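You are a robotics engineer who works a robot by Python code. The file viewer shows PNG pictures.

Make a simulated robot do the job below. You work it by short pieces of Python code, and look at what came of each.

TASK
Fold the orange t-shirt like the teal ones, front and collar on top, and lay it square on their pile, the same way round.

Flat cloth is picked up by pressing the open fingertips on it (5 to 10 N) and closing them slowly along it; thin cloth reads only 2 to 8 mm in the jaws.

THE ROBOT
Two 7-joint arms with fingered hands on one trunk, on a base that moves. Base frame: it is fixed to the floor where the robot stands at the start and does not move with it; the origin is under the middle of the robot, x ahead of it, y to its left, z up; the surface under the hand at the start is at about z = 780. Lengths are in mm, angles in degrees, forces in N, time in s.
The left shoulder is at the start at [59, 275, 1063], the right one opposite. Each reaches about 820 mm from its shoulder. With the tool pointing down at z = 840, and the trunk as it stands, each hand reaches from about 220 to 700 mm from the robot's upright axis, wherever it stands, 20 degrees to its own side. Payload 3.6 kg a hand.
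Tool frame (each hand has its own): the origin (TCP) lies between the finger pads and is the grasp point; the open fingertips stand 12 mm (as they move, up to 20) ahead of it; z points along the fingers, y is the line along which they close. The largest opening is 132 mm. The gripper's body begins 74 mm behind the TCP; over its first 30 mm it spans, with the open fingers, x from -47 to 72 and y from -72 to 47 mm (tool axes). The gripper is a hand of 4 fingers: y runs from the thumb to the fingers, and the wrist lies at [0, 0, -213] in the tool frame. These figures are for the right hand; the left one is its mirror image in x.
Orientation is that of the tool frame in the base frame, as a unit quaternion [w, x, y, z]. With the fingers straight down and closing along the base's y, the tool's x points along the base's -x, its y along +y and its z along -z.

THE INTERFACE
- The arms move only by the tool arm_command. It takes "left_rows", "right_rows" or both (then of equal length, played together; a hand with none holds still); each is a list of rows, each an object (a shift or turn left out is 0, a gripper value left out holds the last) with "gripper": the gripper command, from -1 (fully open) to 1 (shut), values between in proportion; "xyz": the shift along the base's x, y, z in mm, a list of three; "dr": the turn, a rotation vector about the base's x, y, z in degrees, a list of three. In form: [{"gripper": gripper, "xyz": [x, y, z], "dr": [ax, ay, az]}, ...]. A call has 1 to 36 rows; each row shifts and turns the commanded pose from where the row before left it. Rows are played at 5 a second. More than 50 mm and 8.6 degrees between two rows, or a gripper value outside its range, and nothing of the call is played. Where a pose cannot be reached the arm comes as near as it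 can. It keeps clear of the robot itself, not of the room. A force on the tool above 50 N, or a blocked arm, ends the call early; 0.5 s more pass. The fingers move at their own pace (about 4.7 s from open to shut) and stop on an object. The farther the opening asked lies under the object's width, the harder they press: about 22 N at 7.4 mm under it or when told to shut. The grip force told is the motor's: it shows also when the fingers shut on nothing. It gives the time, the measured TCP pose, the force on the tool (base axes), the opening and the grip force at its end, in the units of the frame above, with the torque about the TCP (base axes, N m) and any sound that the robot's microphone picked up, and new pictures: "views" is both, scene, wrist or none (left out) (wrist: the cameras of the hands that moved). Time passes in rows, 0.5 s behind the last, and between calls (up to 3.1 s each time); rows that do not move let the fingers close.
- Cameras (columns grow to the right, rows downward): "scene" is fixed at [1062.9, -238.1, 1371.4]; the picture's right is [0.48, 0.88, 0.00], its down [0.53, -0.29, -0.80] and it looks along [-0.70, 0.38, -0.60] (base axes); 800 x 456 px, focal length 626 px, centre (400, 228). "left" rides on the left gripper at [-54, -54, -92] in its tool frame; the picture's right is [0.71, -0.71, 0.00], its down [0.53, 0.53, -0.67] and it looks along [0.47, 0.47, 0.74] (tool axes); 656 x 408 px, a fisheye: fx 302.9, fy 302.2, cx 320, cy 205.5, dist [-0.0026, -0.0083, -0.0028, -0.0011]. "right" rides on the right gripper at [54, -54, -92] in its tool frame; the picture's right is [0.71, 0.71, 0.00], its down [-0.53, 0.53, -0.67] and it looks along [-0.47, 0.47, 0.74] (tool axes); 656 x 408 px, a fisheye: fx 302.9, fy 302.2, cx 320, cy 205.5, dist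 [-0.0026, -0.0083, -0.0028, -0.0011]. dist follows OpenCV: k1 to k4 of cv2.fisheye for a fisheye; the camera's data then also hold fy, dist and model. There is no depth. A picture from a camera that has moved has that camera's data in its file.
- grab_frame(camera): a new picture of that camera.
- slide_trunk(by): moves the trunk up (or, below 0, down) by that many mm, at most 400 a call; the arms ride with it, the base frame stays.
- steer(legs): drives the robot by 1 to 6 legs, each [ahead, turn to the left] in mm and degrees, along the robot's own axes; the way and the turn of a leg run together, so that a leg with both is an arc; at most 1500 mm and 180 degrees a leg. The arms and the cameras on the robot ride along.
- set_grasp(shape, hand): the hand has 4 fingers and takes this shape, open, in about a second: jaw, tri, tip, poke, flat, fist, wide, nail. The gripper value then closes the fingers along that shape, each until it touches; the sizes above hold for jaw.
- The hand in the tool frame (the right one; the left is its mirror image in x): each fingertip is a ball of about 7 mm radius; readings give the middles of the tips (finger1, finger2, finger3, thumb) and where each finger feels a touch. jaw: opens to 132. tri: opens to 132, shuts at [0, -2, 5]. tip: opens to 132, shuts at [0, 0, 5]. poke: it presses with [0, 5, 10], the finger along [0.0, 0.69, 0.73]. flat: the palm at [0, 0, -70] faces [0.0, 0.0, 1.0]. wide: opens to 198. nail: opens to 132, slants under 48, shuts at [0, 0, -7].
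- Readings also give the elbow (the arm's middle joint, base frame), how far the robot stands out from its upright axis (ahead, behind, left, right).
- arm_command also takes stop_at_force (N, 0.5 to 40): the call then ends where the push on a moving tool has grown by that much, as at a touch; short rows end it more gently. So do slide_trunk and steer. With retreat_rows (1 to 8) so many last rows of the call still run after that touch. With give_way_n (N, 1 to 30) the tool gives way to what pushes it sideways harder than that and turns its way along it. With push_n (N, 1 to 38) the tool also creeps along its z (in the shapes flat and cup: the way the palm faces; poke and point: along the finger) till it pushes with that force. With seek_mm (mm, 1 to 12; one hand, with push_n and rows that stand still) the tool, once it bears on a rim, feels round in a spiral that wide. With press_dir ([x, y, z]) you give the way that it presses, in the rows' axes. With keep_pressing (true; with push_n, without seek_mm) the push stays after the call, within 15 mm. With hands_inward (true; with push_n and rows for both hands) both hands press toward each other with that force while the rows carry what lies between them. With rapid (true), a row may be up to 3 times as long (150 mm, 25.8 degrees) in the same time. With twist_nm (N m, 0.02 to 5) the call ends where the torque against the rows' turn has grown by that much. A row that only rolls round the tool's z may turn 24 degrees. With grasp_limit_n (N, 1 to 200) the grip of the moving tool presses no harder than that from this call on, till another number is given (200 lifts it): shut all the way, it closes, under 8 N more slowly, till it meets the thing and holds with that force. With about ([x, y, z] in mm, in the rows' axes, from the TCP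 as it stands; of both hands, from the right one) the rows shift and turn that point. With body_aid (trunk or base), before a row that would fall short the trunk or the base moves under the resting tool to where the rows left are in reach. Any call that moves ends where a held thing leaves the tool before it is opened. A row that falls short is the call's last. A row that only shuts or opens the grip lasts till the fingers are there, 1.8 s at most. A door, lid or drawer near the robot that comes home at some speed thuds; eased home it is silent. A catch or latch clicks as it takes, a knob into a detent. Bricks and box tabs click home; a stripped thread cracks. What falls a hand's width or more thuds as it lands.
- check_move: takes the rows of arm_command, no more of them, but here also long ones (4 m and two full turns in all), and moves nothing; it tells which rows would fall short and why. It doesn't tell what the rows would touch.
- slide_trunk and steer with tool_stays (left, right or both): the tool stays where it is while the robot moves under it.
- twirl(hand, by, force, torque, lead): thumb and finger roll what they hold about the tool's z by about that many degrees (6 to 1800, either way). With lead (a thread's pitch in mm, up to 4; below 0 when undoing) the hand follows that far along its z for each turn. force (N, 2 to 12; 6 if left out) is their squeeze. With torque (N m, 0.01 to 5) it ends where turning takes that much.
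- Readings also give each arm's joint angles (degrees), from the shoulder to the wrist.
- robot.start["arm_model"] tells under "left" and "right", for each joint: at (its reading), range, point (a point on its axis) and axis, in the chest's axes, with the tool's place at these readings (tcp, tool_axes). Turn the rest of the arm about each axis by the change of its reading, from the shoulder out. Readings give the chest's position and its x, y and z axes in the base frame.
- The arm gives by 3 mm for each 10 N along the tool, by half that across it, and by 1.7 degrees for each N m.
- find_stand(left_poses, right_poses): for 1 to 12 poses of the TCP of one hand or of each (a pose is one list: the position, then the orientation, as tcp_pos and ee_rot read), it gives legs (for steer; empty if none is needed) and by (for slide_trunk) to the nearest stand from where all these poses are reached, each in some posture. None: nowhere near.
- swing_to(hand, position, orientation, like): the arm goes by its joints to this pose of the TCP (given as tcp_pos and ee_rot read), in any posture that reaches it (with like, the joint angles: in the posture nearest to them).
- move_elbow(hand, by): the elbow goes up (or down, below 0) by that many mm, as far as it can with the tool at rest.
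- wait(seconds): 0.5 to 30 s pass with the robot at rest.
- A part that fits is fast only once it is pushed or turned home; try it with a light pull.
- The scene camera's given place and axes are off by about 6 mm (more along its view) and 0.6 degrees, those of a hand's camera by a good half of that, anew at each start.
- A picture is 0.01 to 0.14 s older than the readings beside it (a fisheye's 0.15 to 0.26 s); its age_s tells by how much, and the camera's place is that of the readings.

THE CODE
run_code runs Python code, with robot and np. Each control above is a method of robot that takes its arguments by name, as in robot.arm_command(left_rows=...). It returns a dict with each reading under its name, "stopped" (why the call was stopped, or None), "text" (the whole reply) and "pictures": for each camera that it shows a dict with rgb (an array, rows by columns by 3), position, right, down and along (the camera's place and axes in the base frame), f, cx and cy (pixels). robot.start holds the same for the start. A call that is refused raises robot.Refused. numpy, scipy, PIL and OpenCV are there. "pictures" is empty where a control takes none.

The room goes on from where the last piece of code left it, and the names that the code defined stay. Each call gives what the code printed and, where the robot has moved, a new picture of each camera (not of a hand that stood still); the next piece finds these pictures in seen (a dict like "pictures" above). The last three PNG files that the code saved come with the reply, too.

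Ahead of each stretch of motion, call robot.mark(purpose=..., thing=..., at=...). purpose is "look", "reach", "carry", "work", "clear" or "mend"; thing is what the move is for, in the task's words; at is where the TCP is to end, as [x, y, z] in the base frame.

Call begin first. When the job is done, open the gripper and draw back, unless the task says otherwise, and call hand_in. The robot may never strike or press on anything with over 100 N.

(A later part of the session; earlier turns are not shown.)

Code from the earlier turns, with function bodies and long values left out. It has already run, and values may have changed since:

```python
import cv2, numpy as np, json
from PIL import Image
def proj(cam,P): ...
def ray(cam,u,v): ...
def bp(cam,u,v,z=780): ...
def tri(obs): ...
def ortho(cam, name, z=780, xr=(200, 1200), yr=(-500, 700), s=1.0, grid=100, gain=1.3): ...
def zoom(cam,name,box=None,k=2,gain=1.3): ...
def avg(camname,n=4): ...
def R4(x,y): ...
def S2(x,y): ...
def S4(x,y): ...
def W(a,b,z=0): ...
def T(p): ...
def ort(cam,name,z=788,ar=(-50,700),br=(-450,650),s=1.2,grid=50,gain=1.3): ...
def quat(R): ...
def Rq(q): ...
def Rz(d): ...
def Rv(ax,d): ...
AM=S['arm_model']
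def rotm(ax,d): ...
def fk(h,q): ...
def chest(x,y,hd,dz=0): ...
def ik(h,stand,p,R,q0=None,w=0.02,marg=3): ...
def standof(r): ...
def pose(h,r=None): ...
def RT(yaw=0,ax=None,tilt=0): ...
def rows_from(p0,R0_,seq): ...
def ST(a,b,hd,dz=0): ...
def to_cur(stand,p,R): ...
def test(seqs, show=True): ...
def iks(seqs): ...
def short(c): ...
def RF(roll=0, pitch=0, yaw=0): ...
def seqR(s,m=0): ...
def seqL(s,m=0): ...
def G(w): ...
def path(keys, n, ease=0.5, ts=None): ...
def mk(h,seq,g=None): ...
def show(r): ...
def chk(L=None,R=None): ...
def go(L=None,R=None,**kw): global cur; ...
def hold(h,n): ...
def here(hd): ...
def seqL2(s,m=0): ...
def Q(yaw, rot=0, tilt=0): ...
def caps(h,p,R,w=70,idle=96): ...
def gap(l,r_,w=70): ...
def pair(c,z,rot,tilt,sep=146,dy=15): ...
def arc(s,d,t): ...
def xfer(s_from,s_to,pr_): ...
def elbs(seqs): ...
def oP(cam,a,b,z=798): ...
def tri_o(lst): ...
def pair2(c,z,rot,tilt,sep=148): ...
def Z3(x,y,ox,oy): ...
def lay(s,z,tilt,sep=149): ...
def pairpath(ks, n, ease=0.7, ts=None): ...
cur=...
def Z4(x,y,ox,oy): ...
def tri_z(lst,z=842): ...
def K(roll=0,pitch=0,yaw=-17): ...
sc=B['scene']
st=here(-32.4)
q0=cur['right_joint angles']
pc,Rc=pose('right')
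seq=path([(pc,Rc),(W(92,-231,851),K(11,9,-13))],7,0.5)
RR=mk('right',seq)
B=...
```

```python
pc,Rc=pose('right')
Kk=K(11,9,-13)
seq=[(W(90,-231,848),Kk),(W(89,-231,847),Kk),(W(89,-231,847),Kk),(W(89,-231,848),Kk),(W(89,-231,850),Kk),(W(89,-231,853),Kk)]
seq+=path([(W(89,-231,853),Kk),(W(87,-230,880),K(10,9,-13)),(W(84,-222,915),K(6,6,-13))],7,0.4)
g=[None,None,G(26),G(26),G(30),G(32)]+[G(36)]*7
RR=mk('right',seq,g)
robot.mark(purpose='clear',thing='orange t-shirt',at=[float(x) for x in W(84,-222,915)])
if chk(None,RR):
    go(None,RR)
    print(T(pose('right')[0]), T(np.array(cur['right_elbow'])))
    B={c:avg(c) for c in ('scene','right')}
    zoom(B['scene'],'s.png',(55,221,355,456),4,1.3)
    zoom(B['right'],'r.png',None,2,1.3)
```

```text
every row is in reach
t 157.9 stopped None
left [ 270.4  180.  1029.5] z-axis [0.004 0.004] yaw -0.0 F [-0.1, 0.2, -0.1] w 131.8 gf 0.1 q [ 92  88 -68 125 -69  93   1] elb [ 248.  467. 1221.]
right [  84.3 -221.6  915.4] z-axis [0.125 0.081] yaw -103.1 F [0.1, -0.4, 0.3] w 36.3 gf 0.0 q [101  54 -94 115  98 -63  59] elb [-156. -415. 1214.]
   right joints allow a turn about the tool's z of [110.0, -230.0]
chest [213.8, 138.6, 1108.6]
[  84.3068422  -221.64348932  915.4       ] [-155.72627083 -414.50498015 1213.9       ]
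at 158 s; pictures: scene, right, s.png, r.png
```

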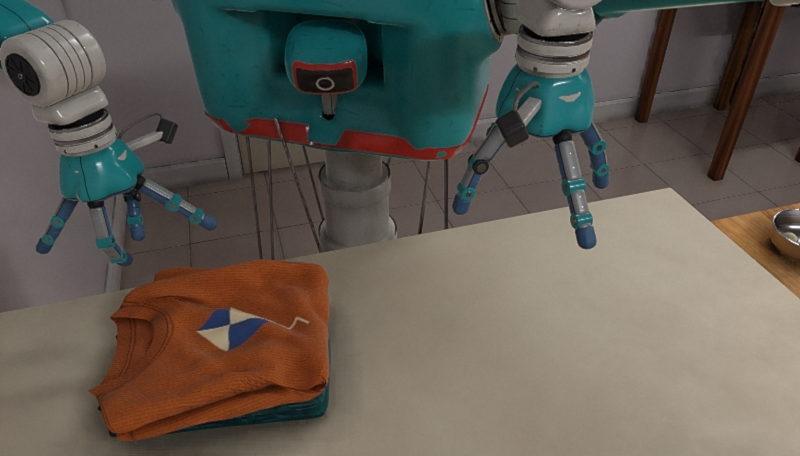

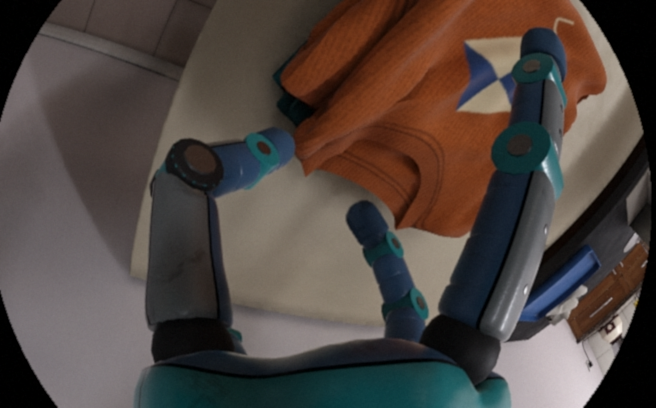

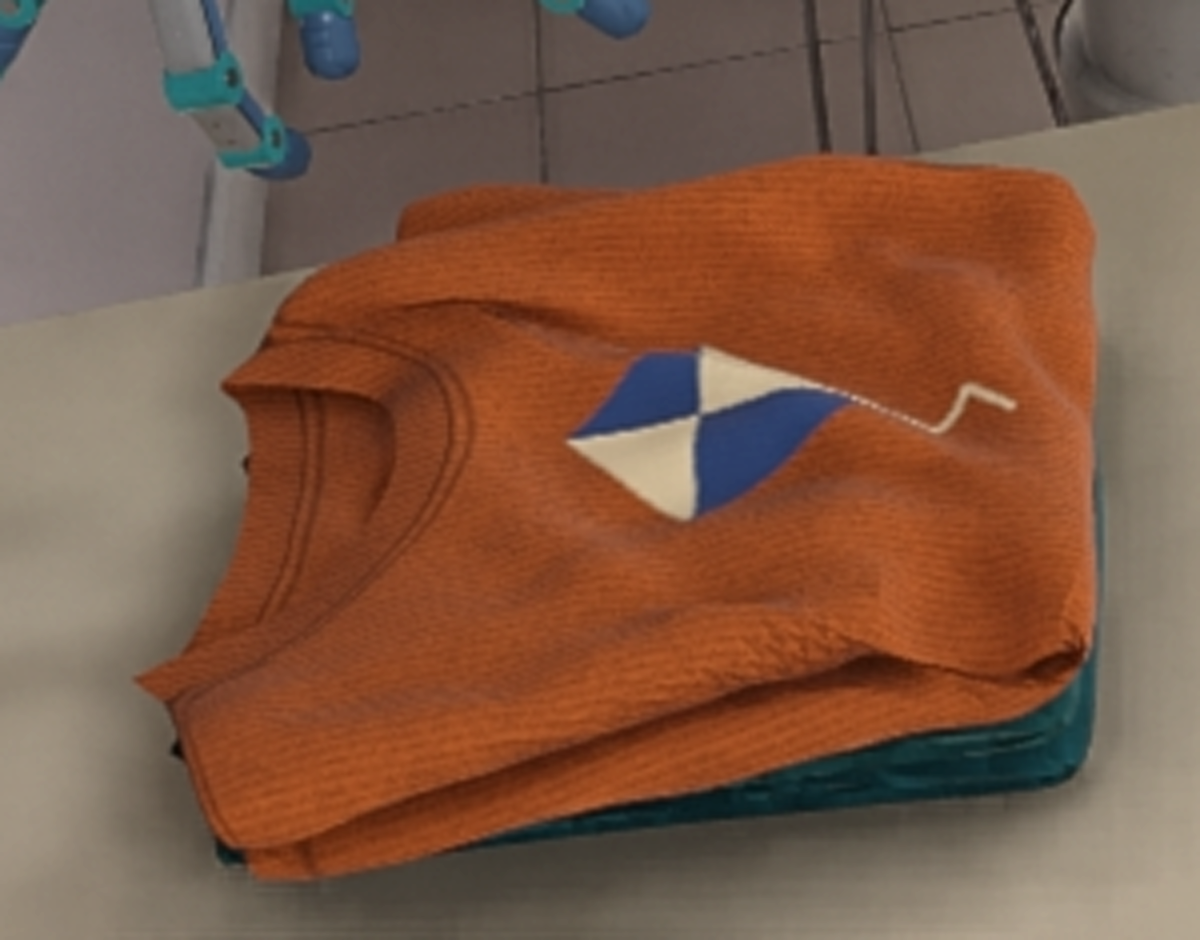

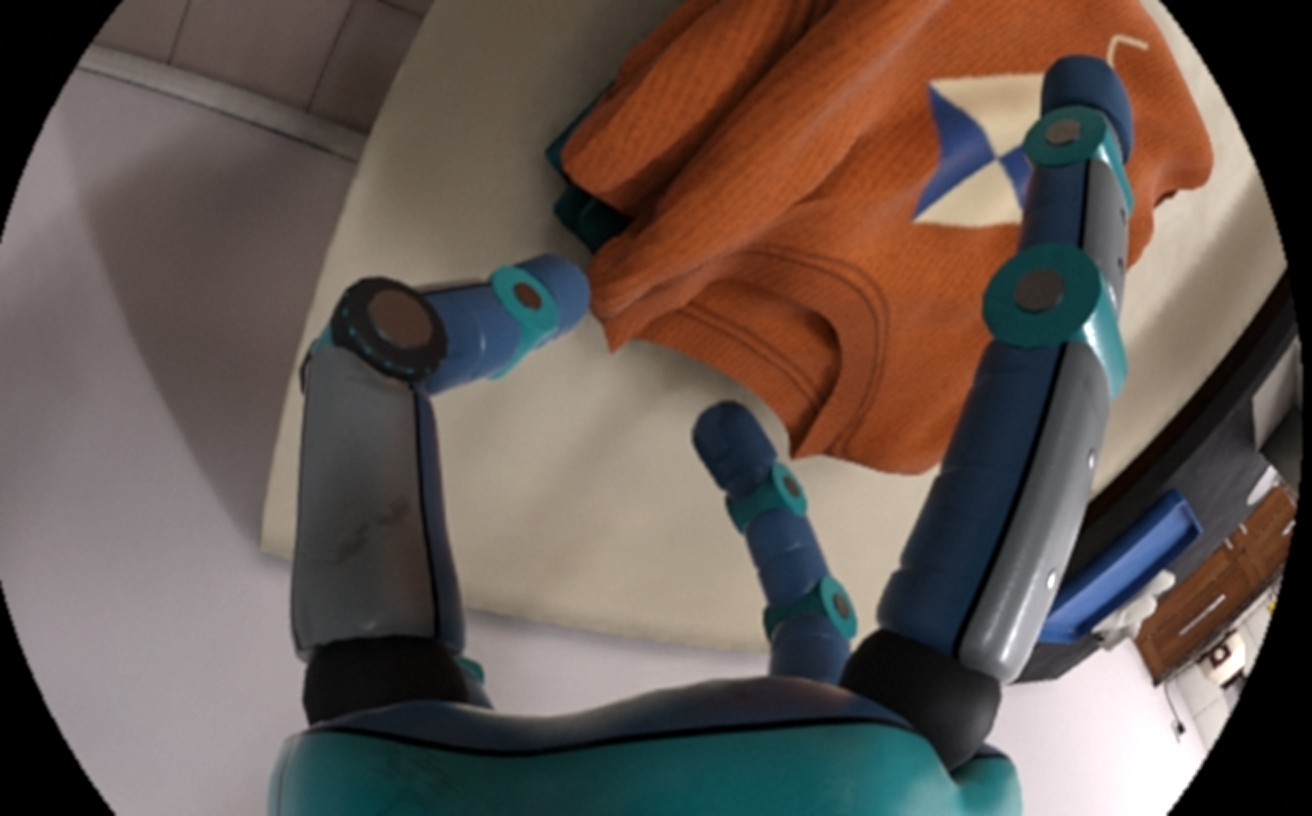

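```python
B['left']=avg('left')
sc,rc,lc=B['scene'],B['right'],B['left']
def S(x,y): return (sc,55+x/4,221+y/4)
def Rr(x,y): return (rc,x/2,y/2)
for nm,a_,b_ in [('far neck tip',S(135,679),Rr(797,457)),('near neck tip',S(221,385),Rr(612,353)),('kite centre',S(699,414),Rr(997,160)),('kite top',S(567,442),Rr(914,221)),('kite near',S(703,346),Rr(929,82)),('tail end',S(1016,407),Rr(1148,46)),('roll',S(400,215),Rr(600,205)),('far shoulder',S(225,845),Rr(915,474))]:
    p,e=tri([a_,b_]); print(nm,T(p).round(),np.round(e,1))
def outline(im,ar,br,s):
    pts=[(103,-33),(72,-238),(120,-265),(224,-278),(266,-266),(290,-60)]
    for (a,b) in pts: cv2.circle(im,(int((br[1]-b)*s),int((ar[1]-a)*s)),4,(0,255,255),-1)
    return im
ar=(0,360);br=(-340,40);s=2.4
i1=outline(ort(sc,None,835,ar,br,s),ar,br,s); i2=outline(ort(rc,None,835,ar,br,s),ar,br,s)
Image.fromarray(i1).save('o1.png'); Image.fromarray(i2).save('o2.png')
```

```text
far neck tip [ 219. -280.  835.] [3.5 3.5]
near neck tip [ 113. -265.  837.] [2.6 2.6]
kite centre [ 178. -130.  850.] [2. 2.]
kite top [ 172. -166.  844.] [2.7 2.7]
kite near [ 142. -127.  843.] [2. 2.]
tail end [203. -43. 852.] [1.5 1.5]
roll [  75. -210.  859.] [1.3 1.3]
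far shoulder [ 283. -255.  842.] [0.4 0.4]
at 158 s; pictures: o1.png, o2.png
```

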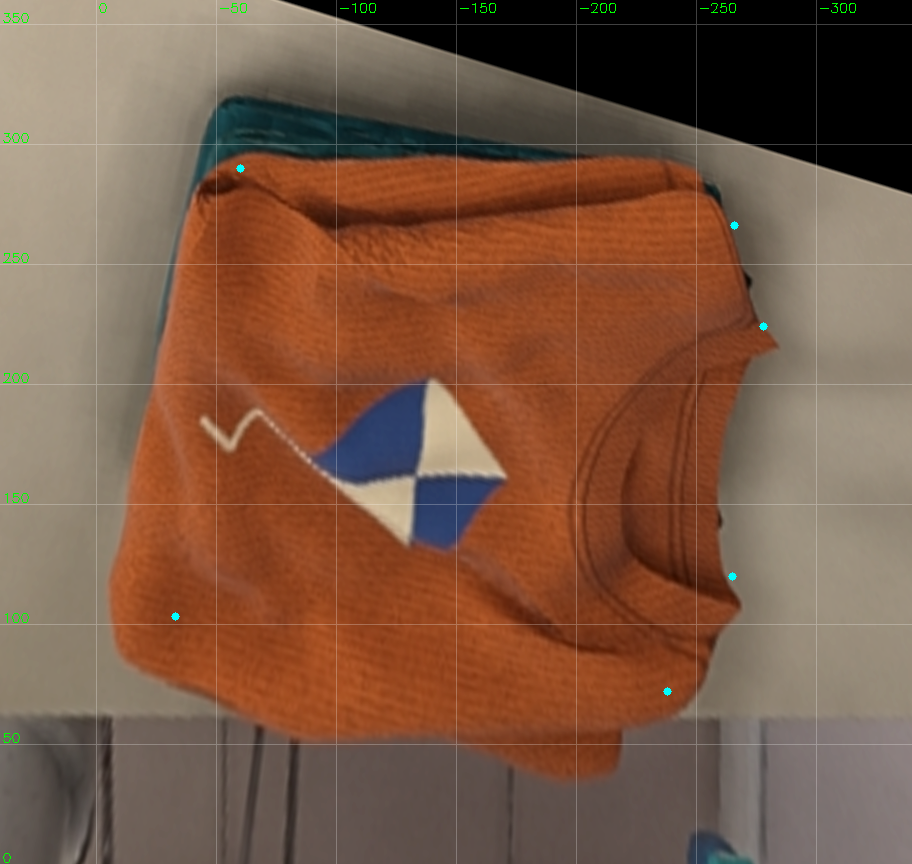

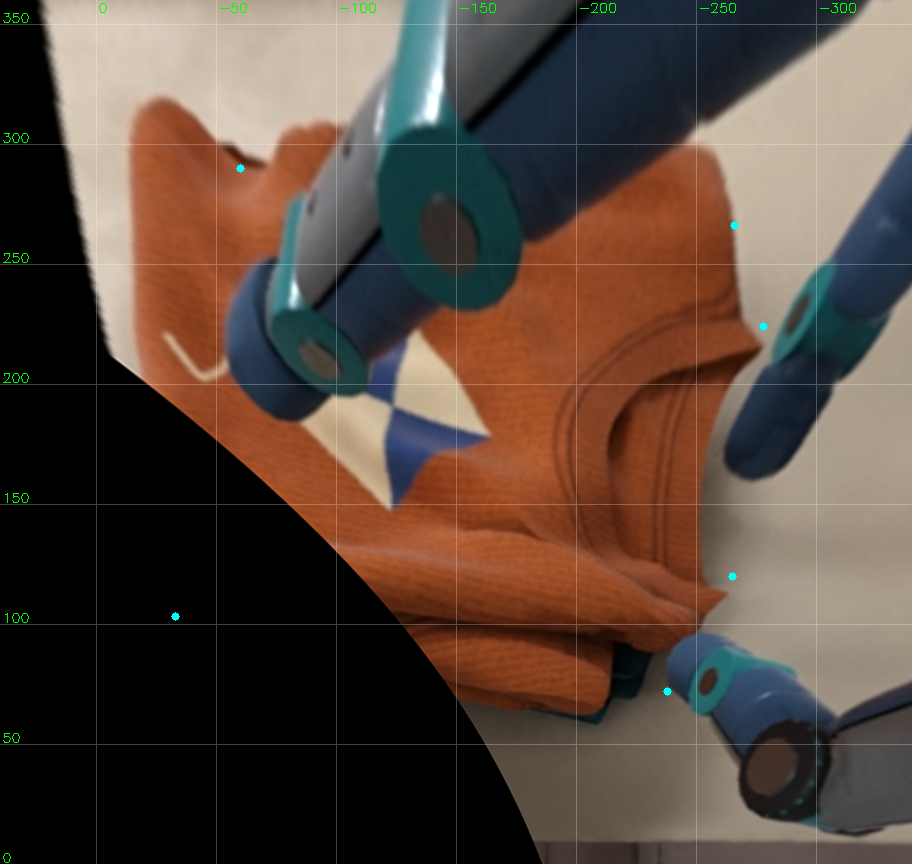

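```python
st=here(-32.4); q0=cur['right_joint angles']
for P,Kk in [((35,-150,1000),(0,0,10)),((35,-150,1000),(0,0,0)),((35,-140,990),(5,0,10)),((45,-130,990),(0,0,5)),((30,-160,1030),(0,0,0))]:
    q,e,el=ik('right',st,W(*P),K(*Kk),q0); 
    Rm=K(*Kk); cam=dict(rc); cam['position']=W(*P)+Rm@np.array([54,-54,-92.]); cam['right']=Rm@np.array([.7071,.7071,0]); cam['down']=Rm@np.array([-.526,.526,-.668]); cam['along']=Rm@np.array([-.472,.472,.744])
    print(P,Kk,q.round(),round(e,1),T(el).round(), [proj(cam,W(a,b,840)).round().astype(int).tolist() for a,b in [(103,-20),(72,-238),(266,-266),(290,-45)]])
print(AM['right']['range'])
```

```text
(35, -150, 1000) (0, 0, 10) [112.  49. -85. 120. 112. -77.  48.] 0.0 [-138. -376. 1267.] [[481, 67], [268, 153], [347, 263], [502, 205]]
(35, -150, 1000) (0, 0, 0) [113.  49. -87. 120. 112. -76.  58.] 0.0 [-139. -374. 1271.] [[481, 40], [284, 160], [380, 258], [527, 179]]
(35, -140, 990) (5, 0, 10) [112.  49. -86. 124. 106. -72.  53.] 0.0 [-140. -378. 1267.] [[466, 61], [249, 156], [334, 257], [488, 196]]
(45, -130, 990) (0, 0, 5) [113.  44. -86. 118. 111. -75.  55.] 0.0 [-118. -361. 1265.] [[464, 58], [253, 167], [348, 269], [504, 201]]
(30, -160, 1030) (0, 0, 0) [115.  52. -84. 119. 116. -79.  55.] 0.0 [-156. -379. 1283.] [[477, 32], [296, 141], [385, 239], [523, 163]]
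[[-66.0, 170.0], [-23.0, 147.0], [-147.0, 147.0], [2.0, 144.0], [-164.0, 164.0], [-115.0, 115.0], [-172.0, 172.0]]
at 158 s; pictures: none, as the robot has not moved
```

```python
pc,Rc=pose('right')
seq=path([(pc,Rc),(W(62,-190,965),K(5,2,-4)),(W(35,-140,995),K(5,0,8))],12,0.7)
RR=mk('right',seq,-1)
robot.mark(purpose='clear',thing='orange t-shirt',at=[float(x) for x in W(35,-140,995)])
if chk(None,RR):
    go(None,RR)
    B0=B
    B={c:avg(c) for c in ('scene','right','left')}
    zoom(B['scene'],'s.png',(55,221,355,456),4,1.3)
    zoom(B['right'],'r.png',(180,0,580,320),3,1.3)
    Image.fromarray(outline(ort(B['right'],None,838,ar,br,s),ar,br,s)).save('o2.png')
```

```text
every row is in reach
t 160.9 stopped None
left [ 270.3  180.  1029.6] z-axis [0.004 0.004] yaw -0.0 F [0.3, 0.4, -0.3] w 131.8 gf 0.1 q [ 92  88 -68 125 -69  93   1] elb [ 248.  467. 1221.]
right [  34.6 -140.   994.6] z-axis [0.087 0.017] yaw -81.8 F [-0.1, -0.6, 0.2] w 129.5 gf 0.0 q [113  50 -86 125 107 -72  55] elb [-141. -379. 1272.]
Traceback (most recent call last):
  File "code72", line 6, in <module>
    go(None,RR)
    ~~^^^^^^^^^
  File "code14", line 38, in go
    cur=robot.arm_command(**kw); show(cur); return cur
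                                 ~~~~^^^^^
  File "code14", line 26, in show
    ex=[k for k in r if k not in S and k!='pictures']
                        ^^^^^^^^^^
TypeError: argument of type 'function' is not iterable
at 161 s; pictures: scene, right
```

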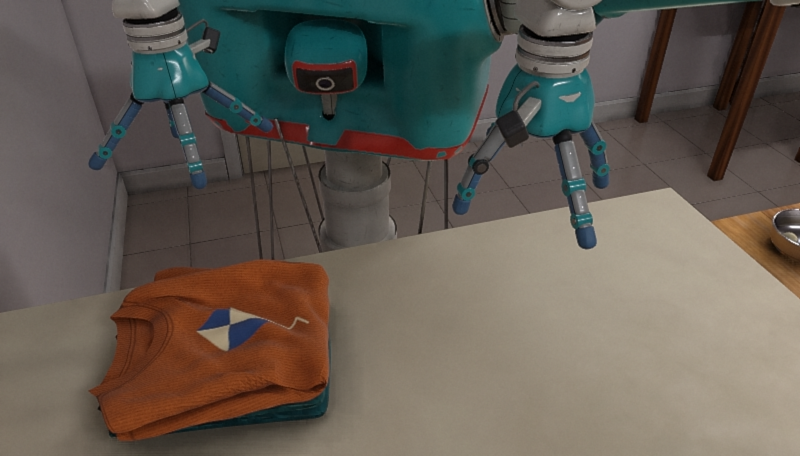

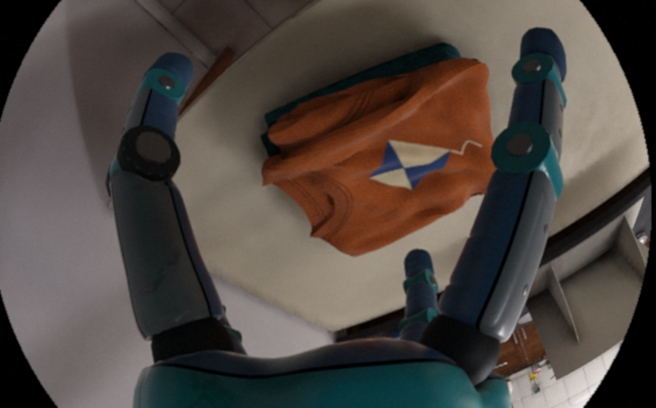

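```python
Sz=S; S=robot.start
print(cur['stopped'])
B0=B
B={c:avg(c,6) for c in ('scene','right','left')}
zoom(B['scene'],'s.png',(55,221,355,456),4,1.3)
zoom(B['right'],'r.png',(230,20,530,280),4,1.3)
Image.fromarray(outline(ort(B['right'],None,838,ar,br,s),ar,br,s)).save('o2.png')
print(T(B['right']['position']),T(B['scene']['position']),T(B['left']['position']))
```

```text
None
[ -33.8974029   -95.44897106 1082.5       ] [ 717.15904973  -93.41797146 1371.4       ] [ 323.72414204  125.75790178 1121.        ]
at 161 s; pictures: s.png, r.png, o2.png
```

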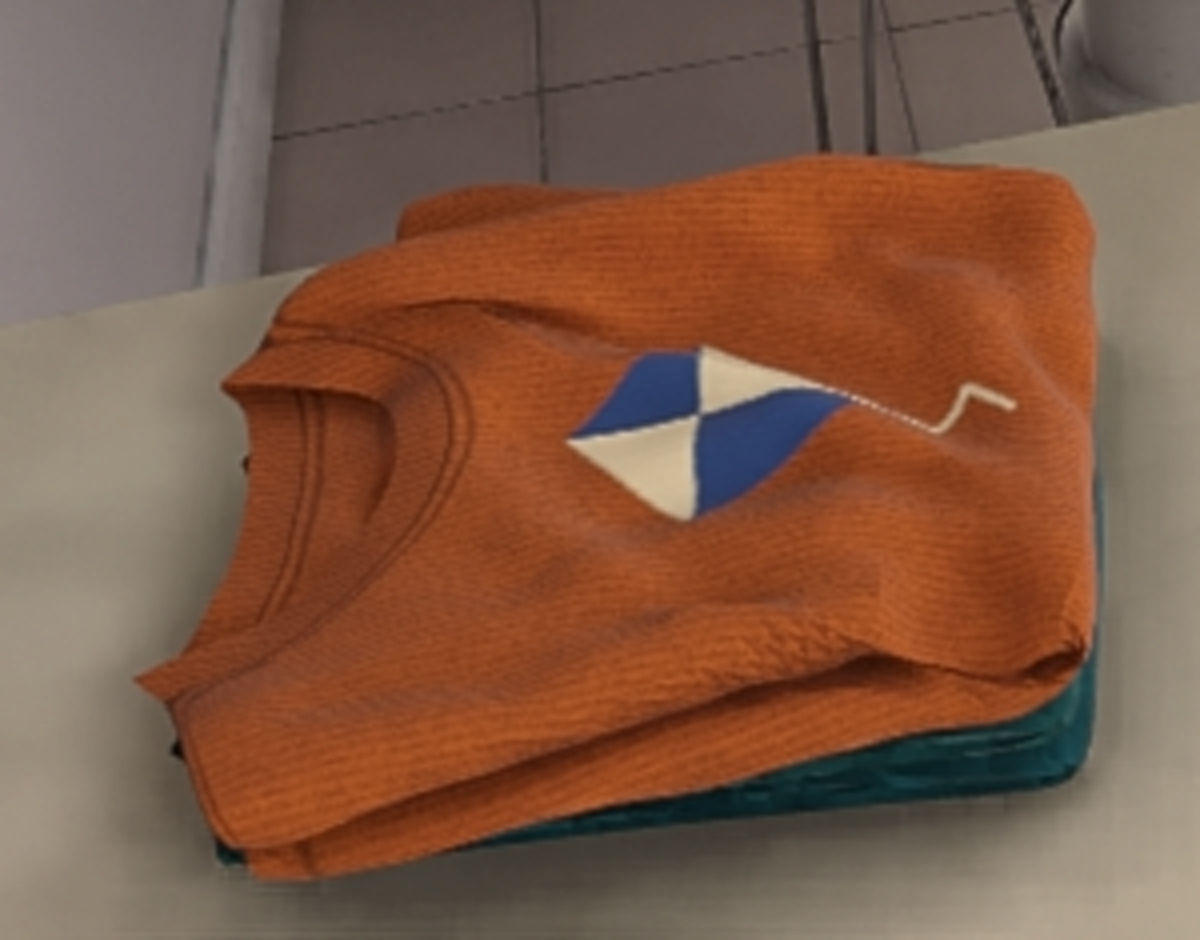

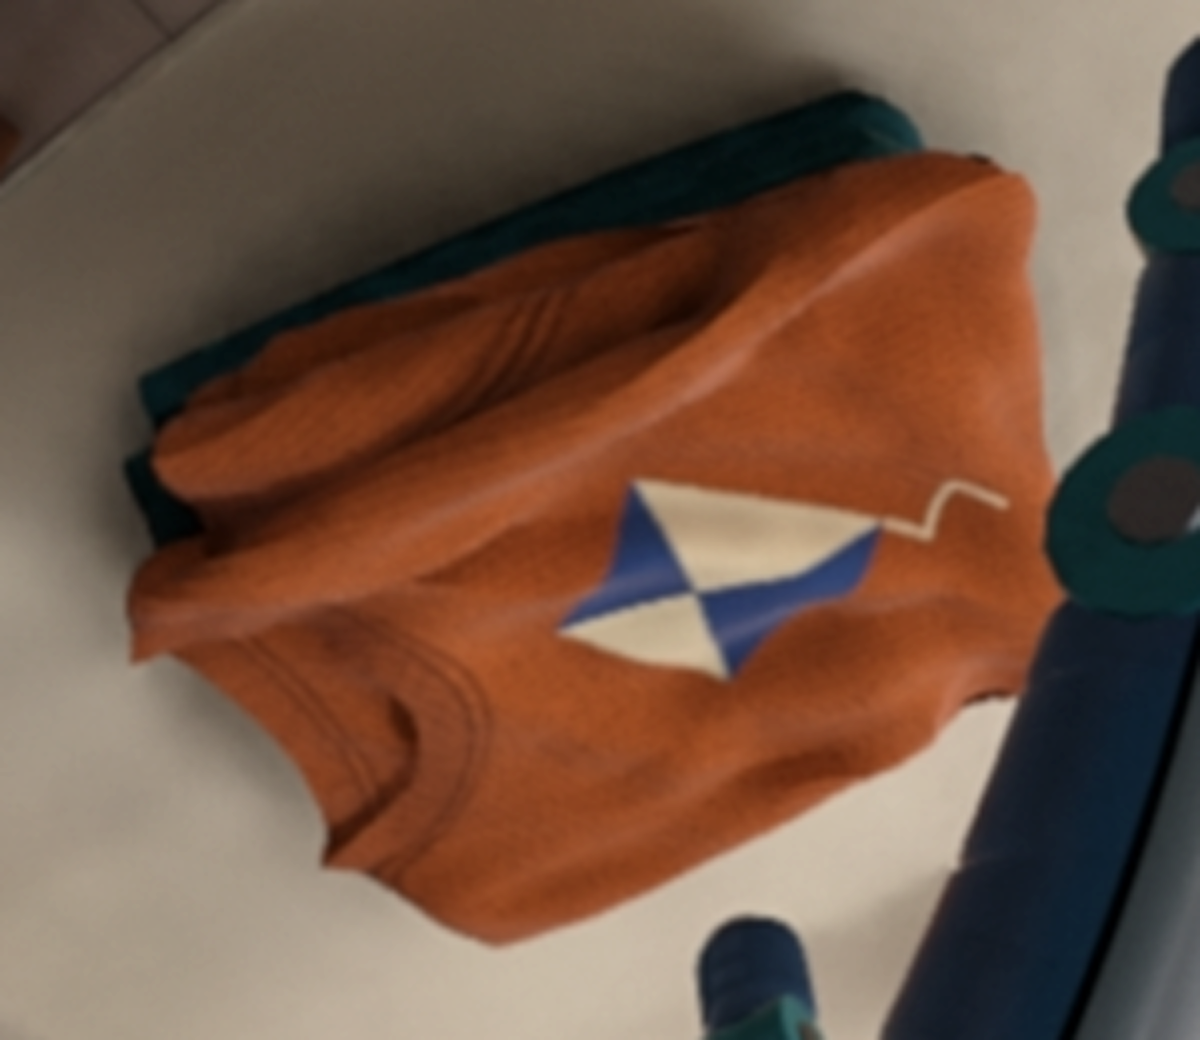

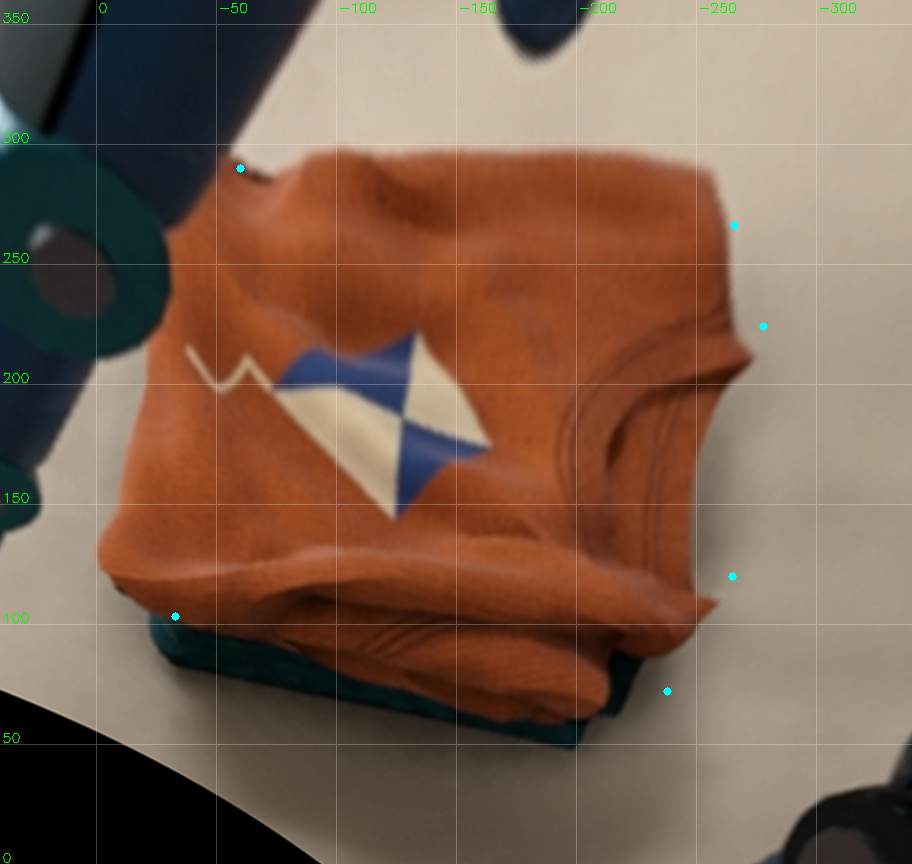

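```python
sc,rc=B['scene'],B['right']
def mask(c):
    im=cv2.GaussianBlur(c['rgb'],(3,3),0).astype(float); return (im[...,0]>1.7*im[...,1])&(im[...,0]>55)
m0=mask(B0['scene'])[250:450,70:350]; m1=mask(sc)[250:450,70:350]
print('outline pixels',m0.sum(),m1.sum(),'changed',(m0^m1).sum())
def Sc(x,y): return (sc,55+x/4,221+y/4)
def Rc_(x,y): return (rc,230+x/4,20+y/4)
P={}
for nm,a_,b_ in [('far neck tip',Sc(135,679),Rc_(324,865)),('near neck tip',Sc(221,385),Rc_(133,661)),('kite centre',Sc(699,414),Rc_(695,594)),('far shoulder',Sc(225,845),Rc_(497,945)),('near fold corner',Sc(1075,185),Rc_(1025,185)),('ridge',Sc(830,157),Rc_(750,345)),('roll',Sc(405,210),Rc_(165,470))]:
    p,e=tri([a_,b_]); P[nm]=T(p); print(nm,T(p).round(),np.round(e,1))
d=P['far neck tip']-P['near neck tip']
print('collar line',np.degrees(np.arctan2(-d[1],d[0])).round(1),'pile',np.degrees(np.arctan2(13,104)).round(1),'collar middle',((P['far neck tip']+P['near neck tip'])/2).round(),'pile',(172,-271))
print(cur['left_gripper_width'],cur['right_gripper_width'])
```

```text
outline pixels 29897 29890 changed 53
far neck tip [ 217. -280.  833.] [3.4 3.4]
near neck tip [ 111. -264.  835.] [3.5 3.5]
kite centre [ 178. -129.  849.] [2.7 2.7]
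far shoulder [ 284. -254.  842.] [1.4 1.4]
near fold corner [116.  -9. 855.] [0.9 0.9]
ridge [104. -83. 874.] [0.9 0.9]
roll [  65. -208.  851.] [3.6 3.6]
collar line 8.7 pile 7.1 collar middle [ 164. -272.  834.] pile (172, -271)
131.8 129.5
at 161 s; pictures: none, as the robot has not moved
```

Request:
hand_in()

```text
Handed in.
```

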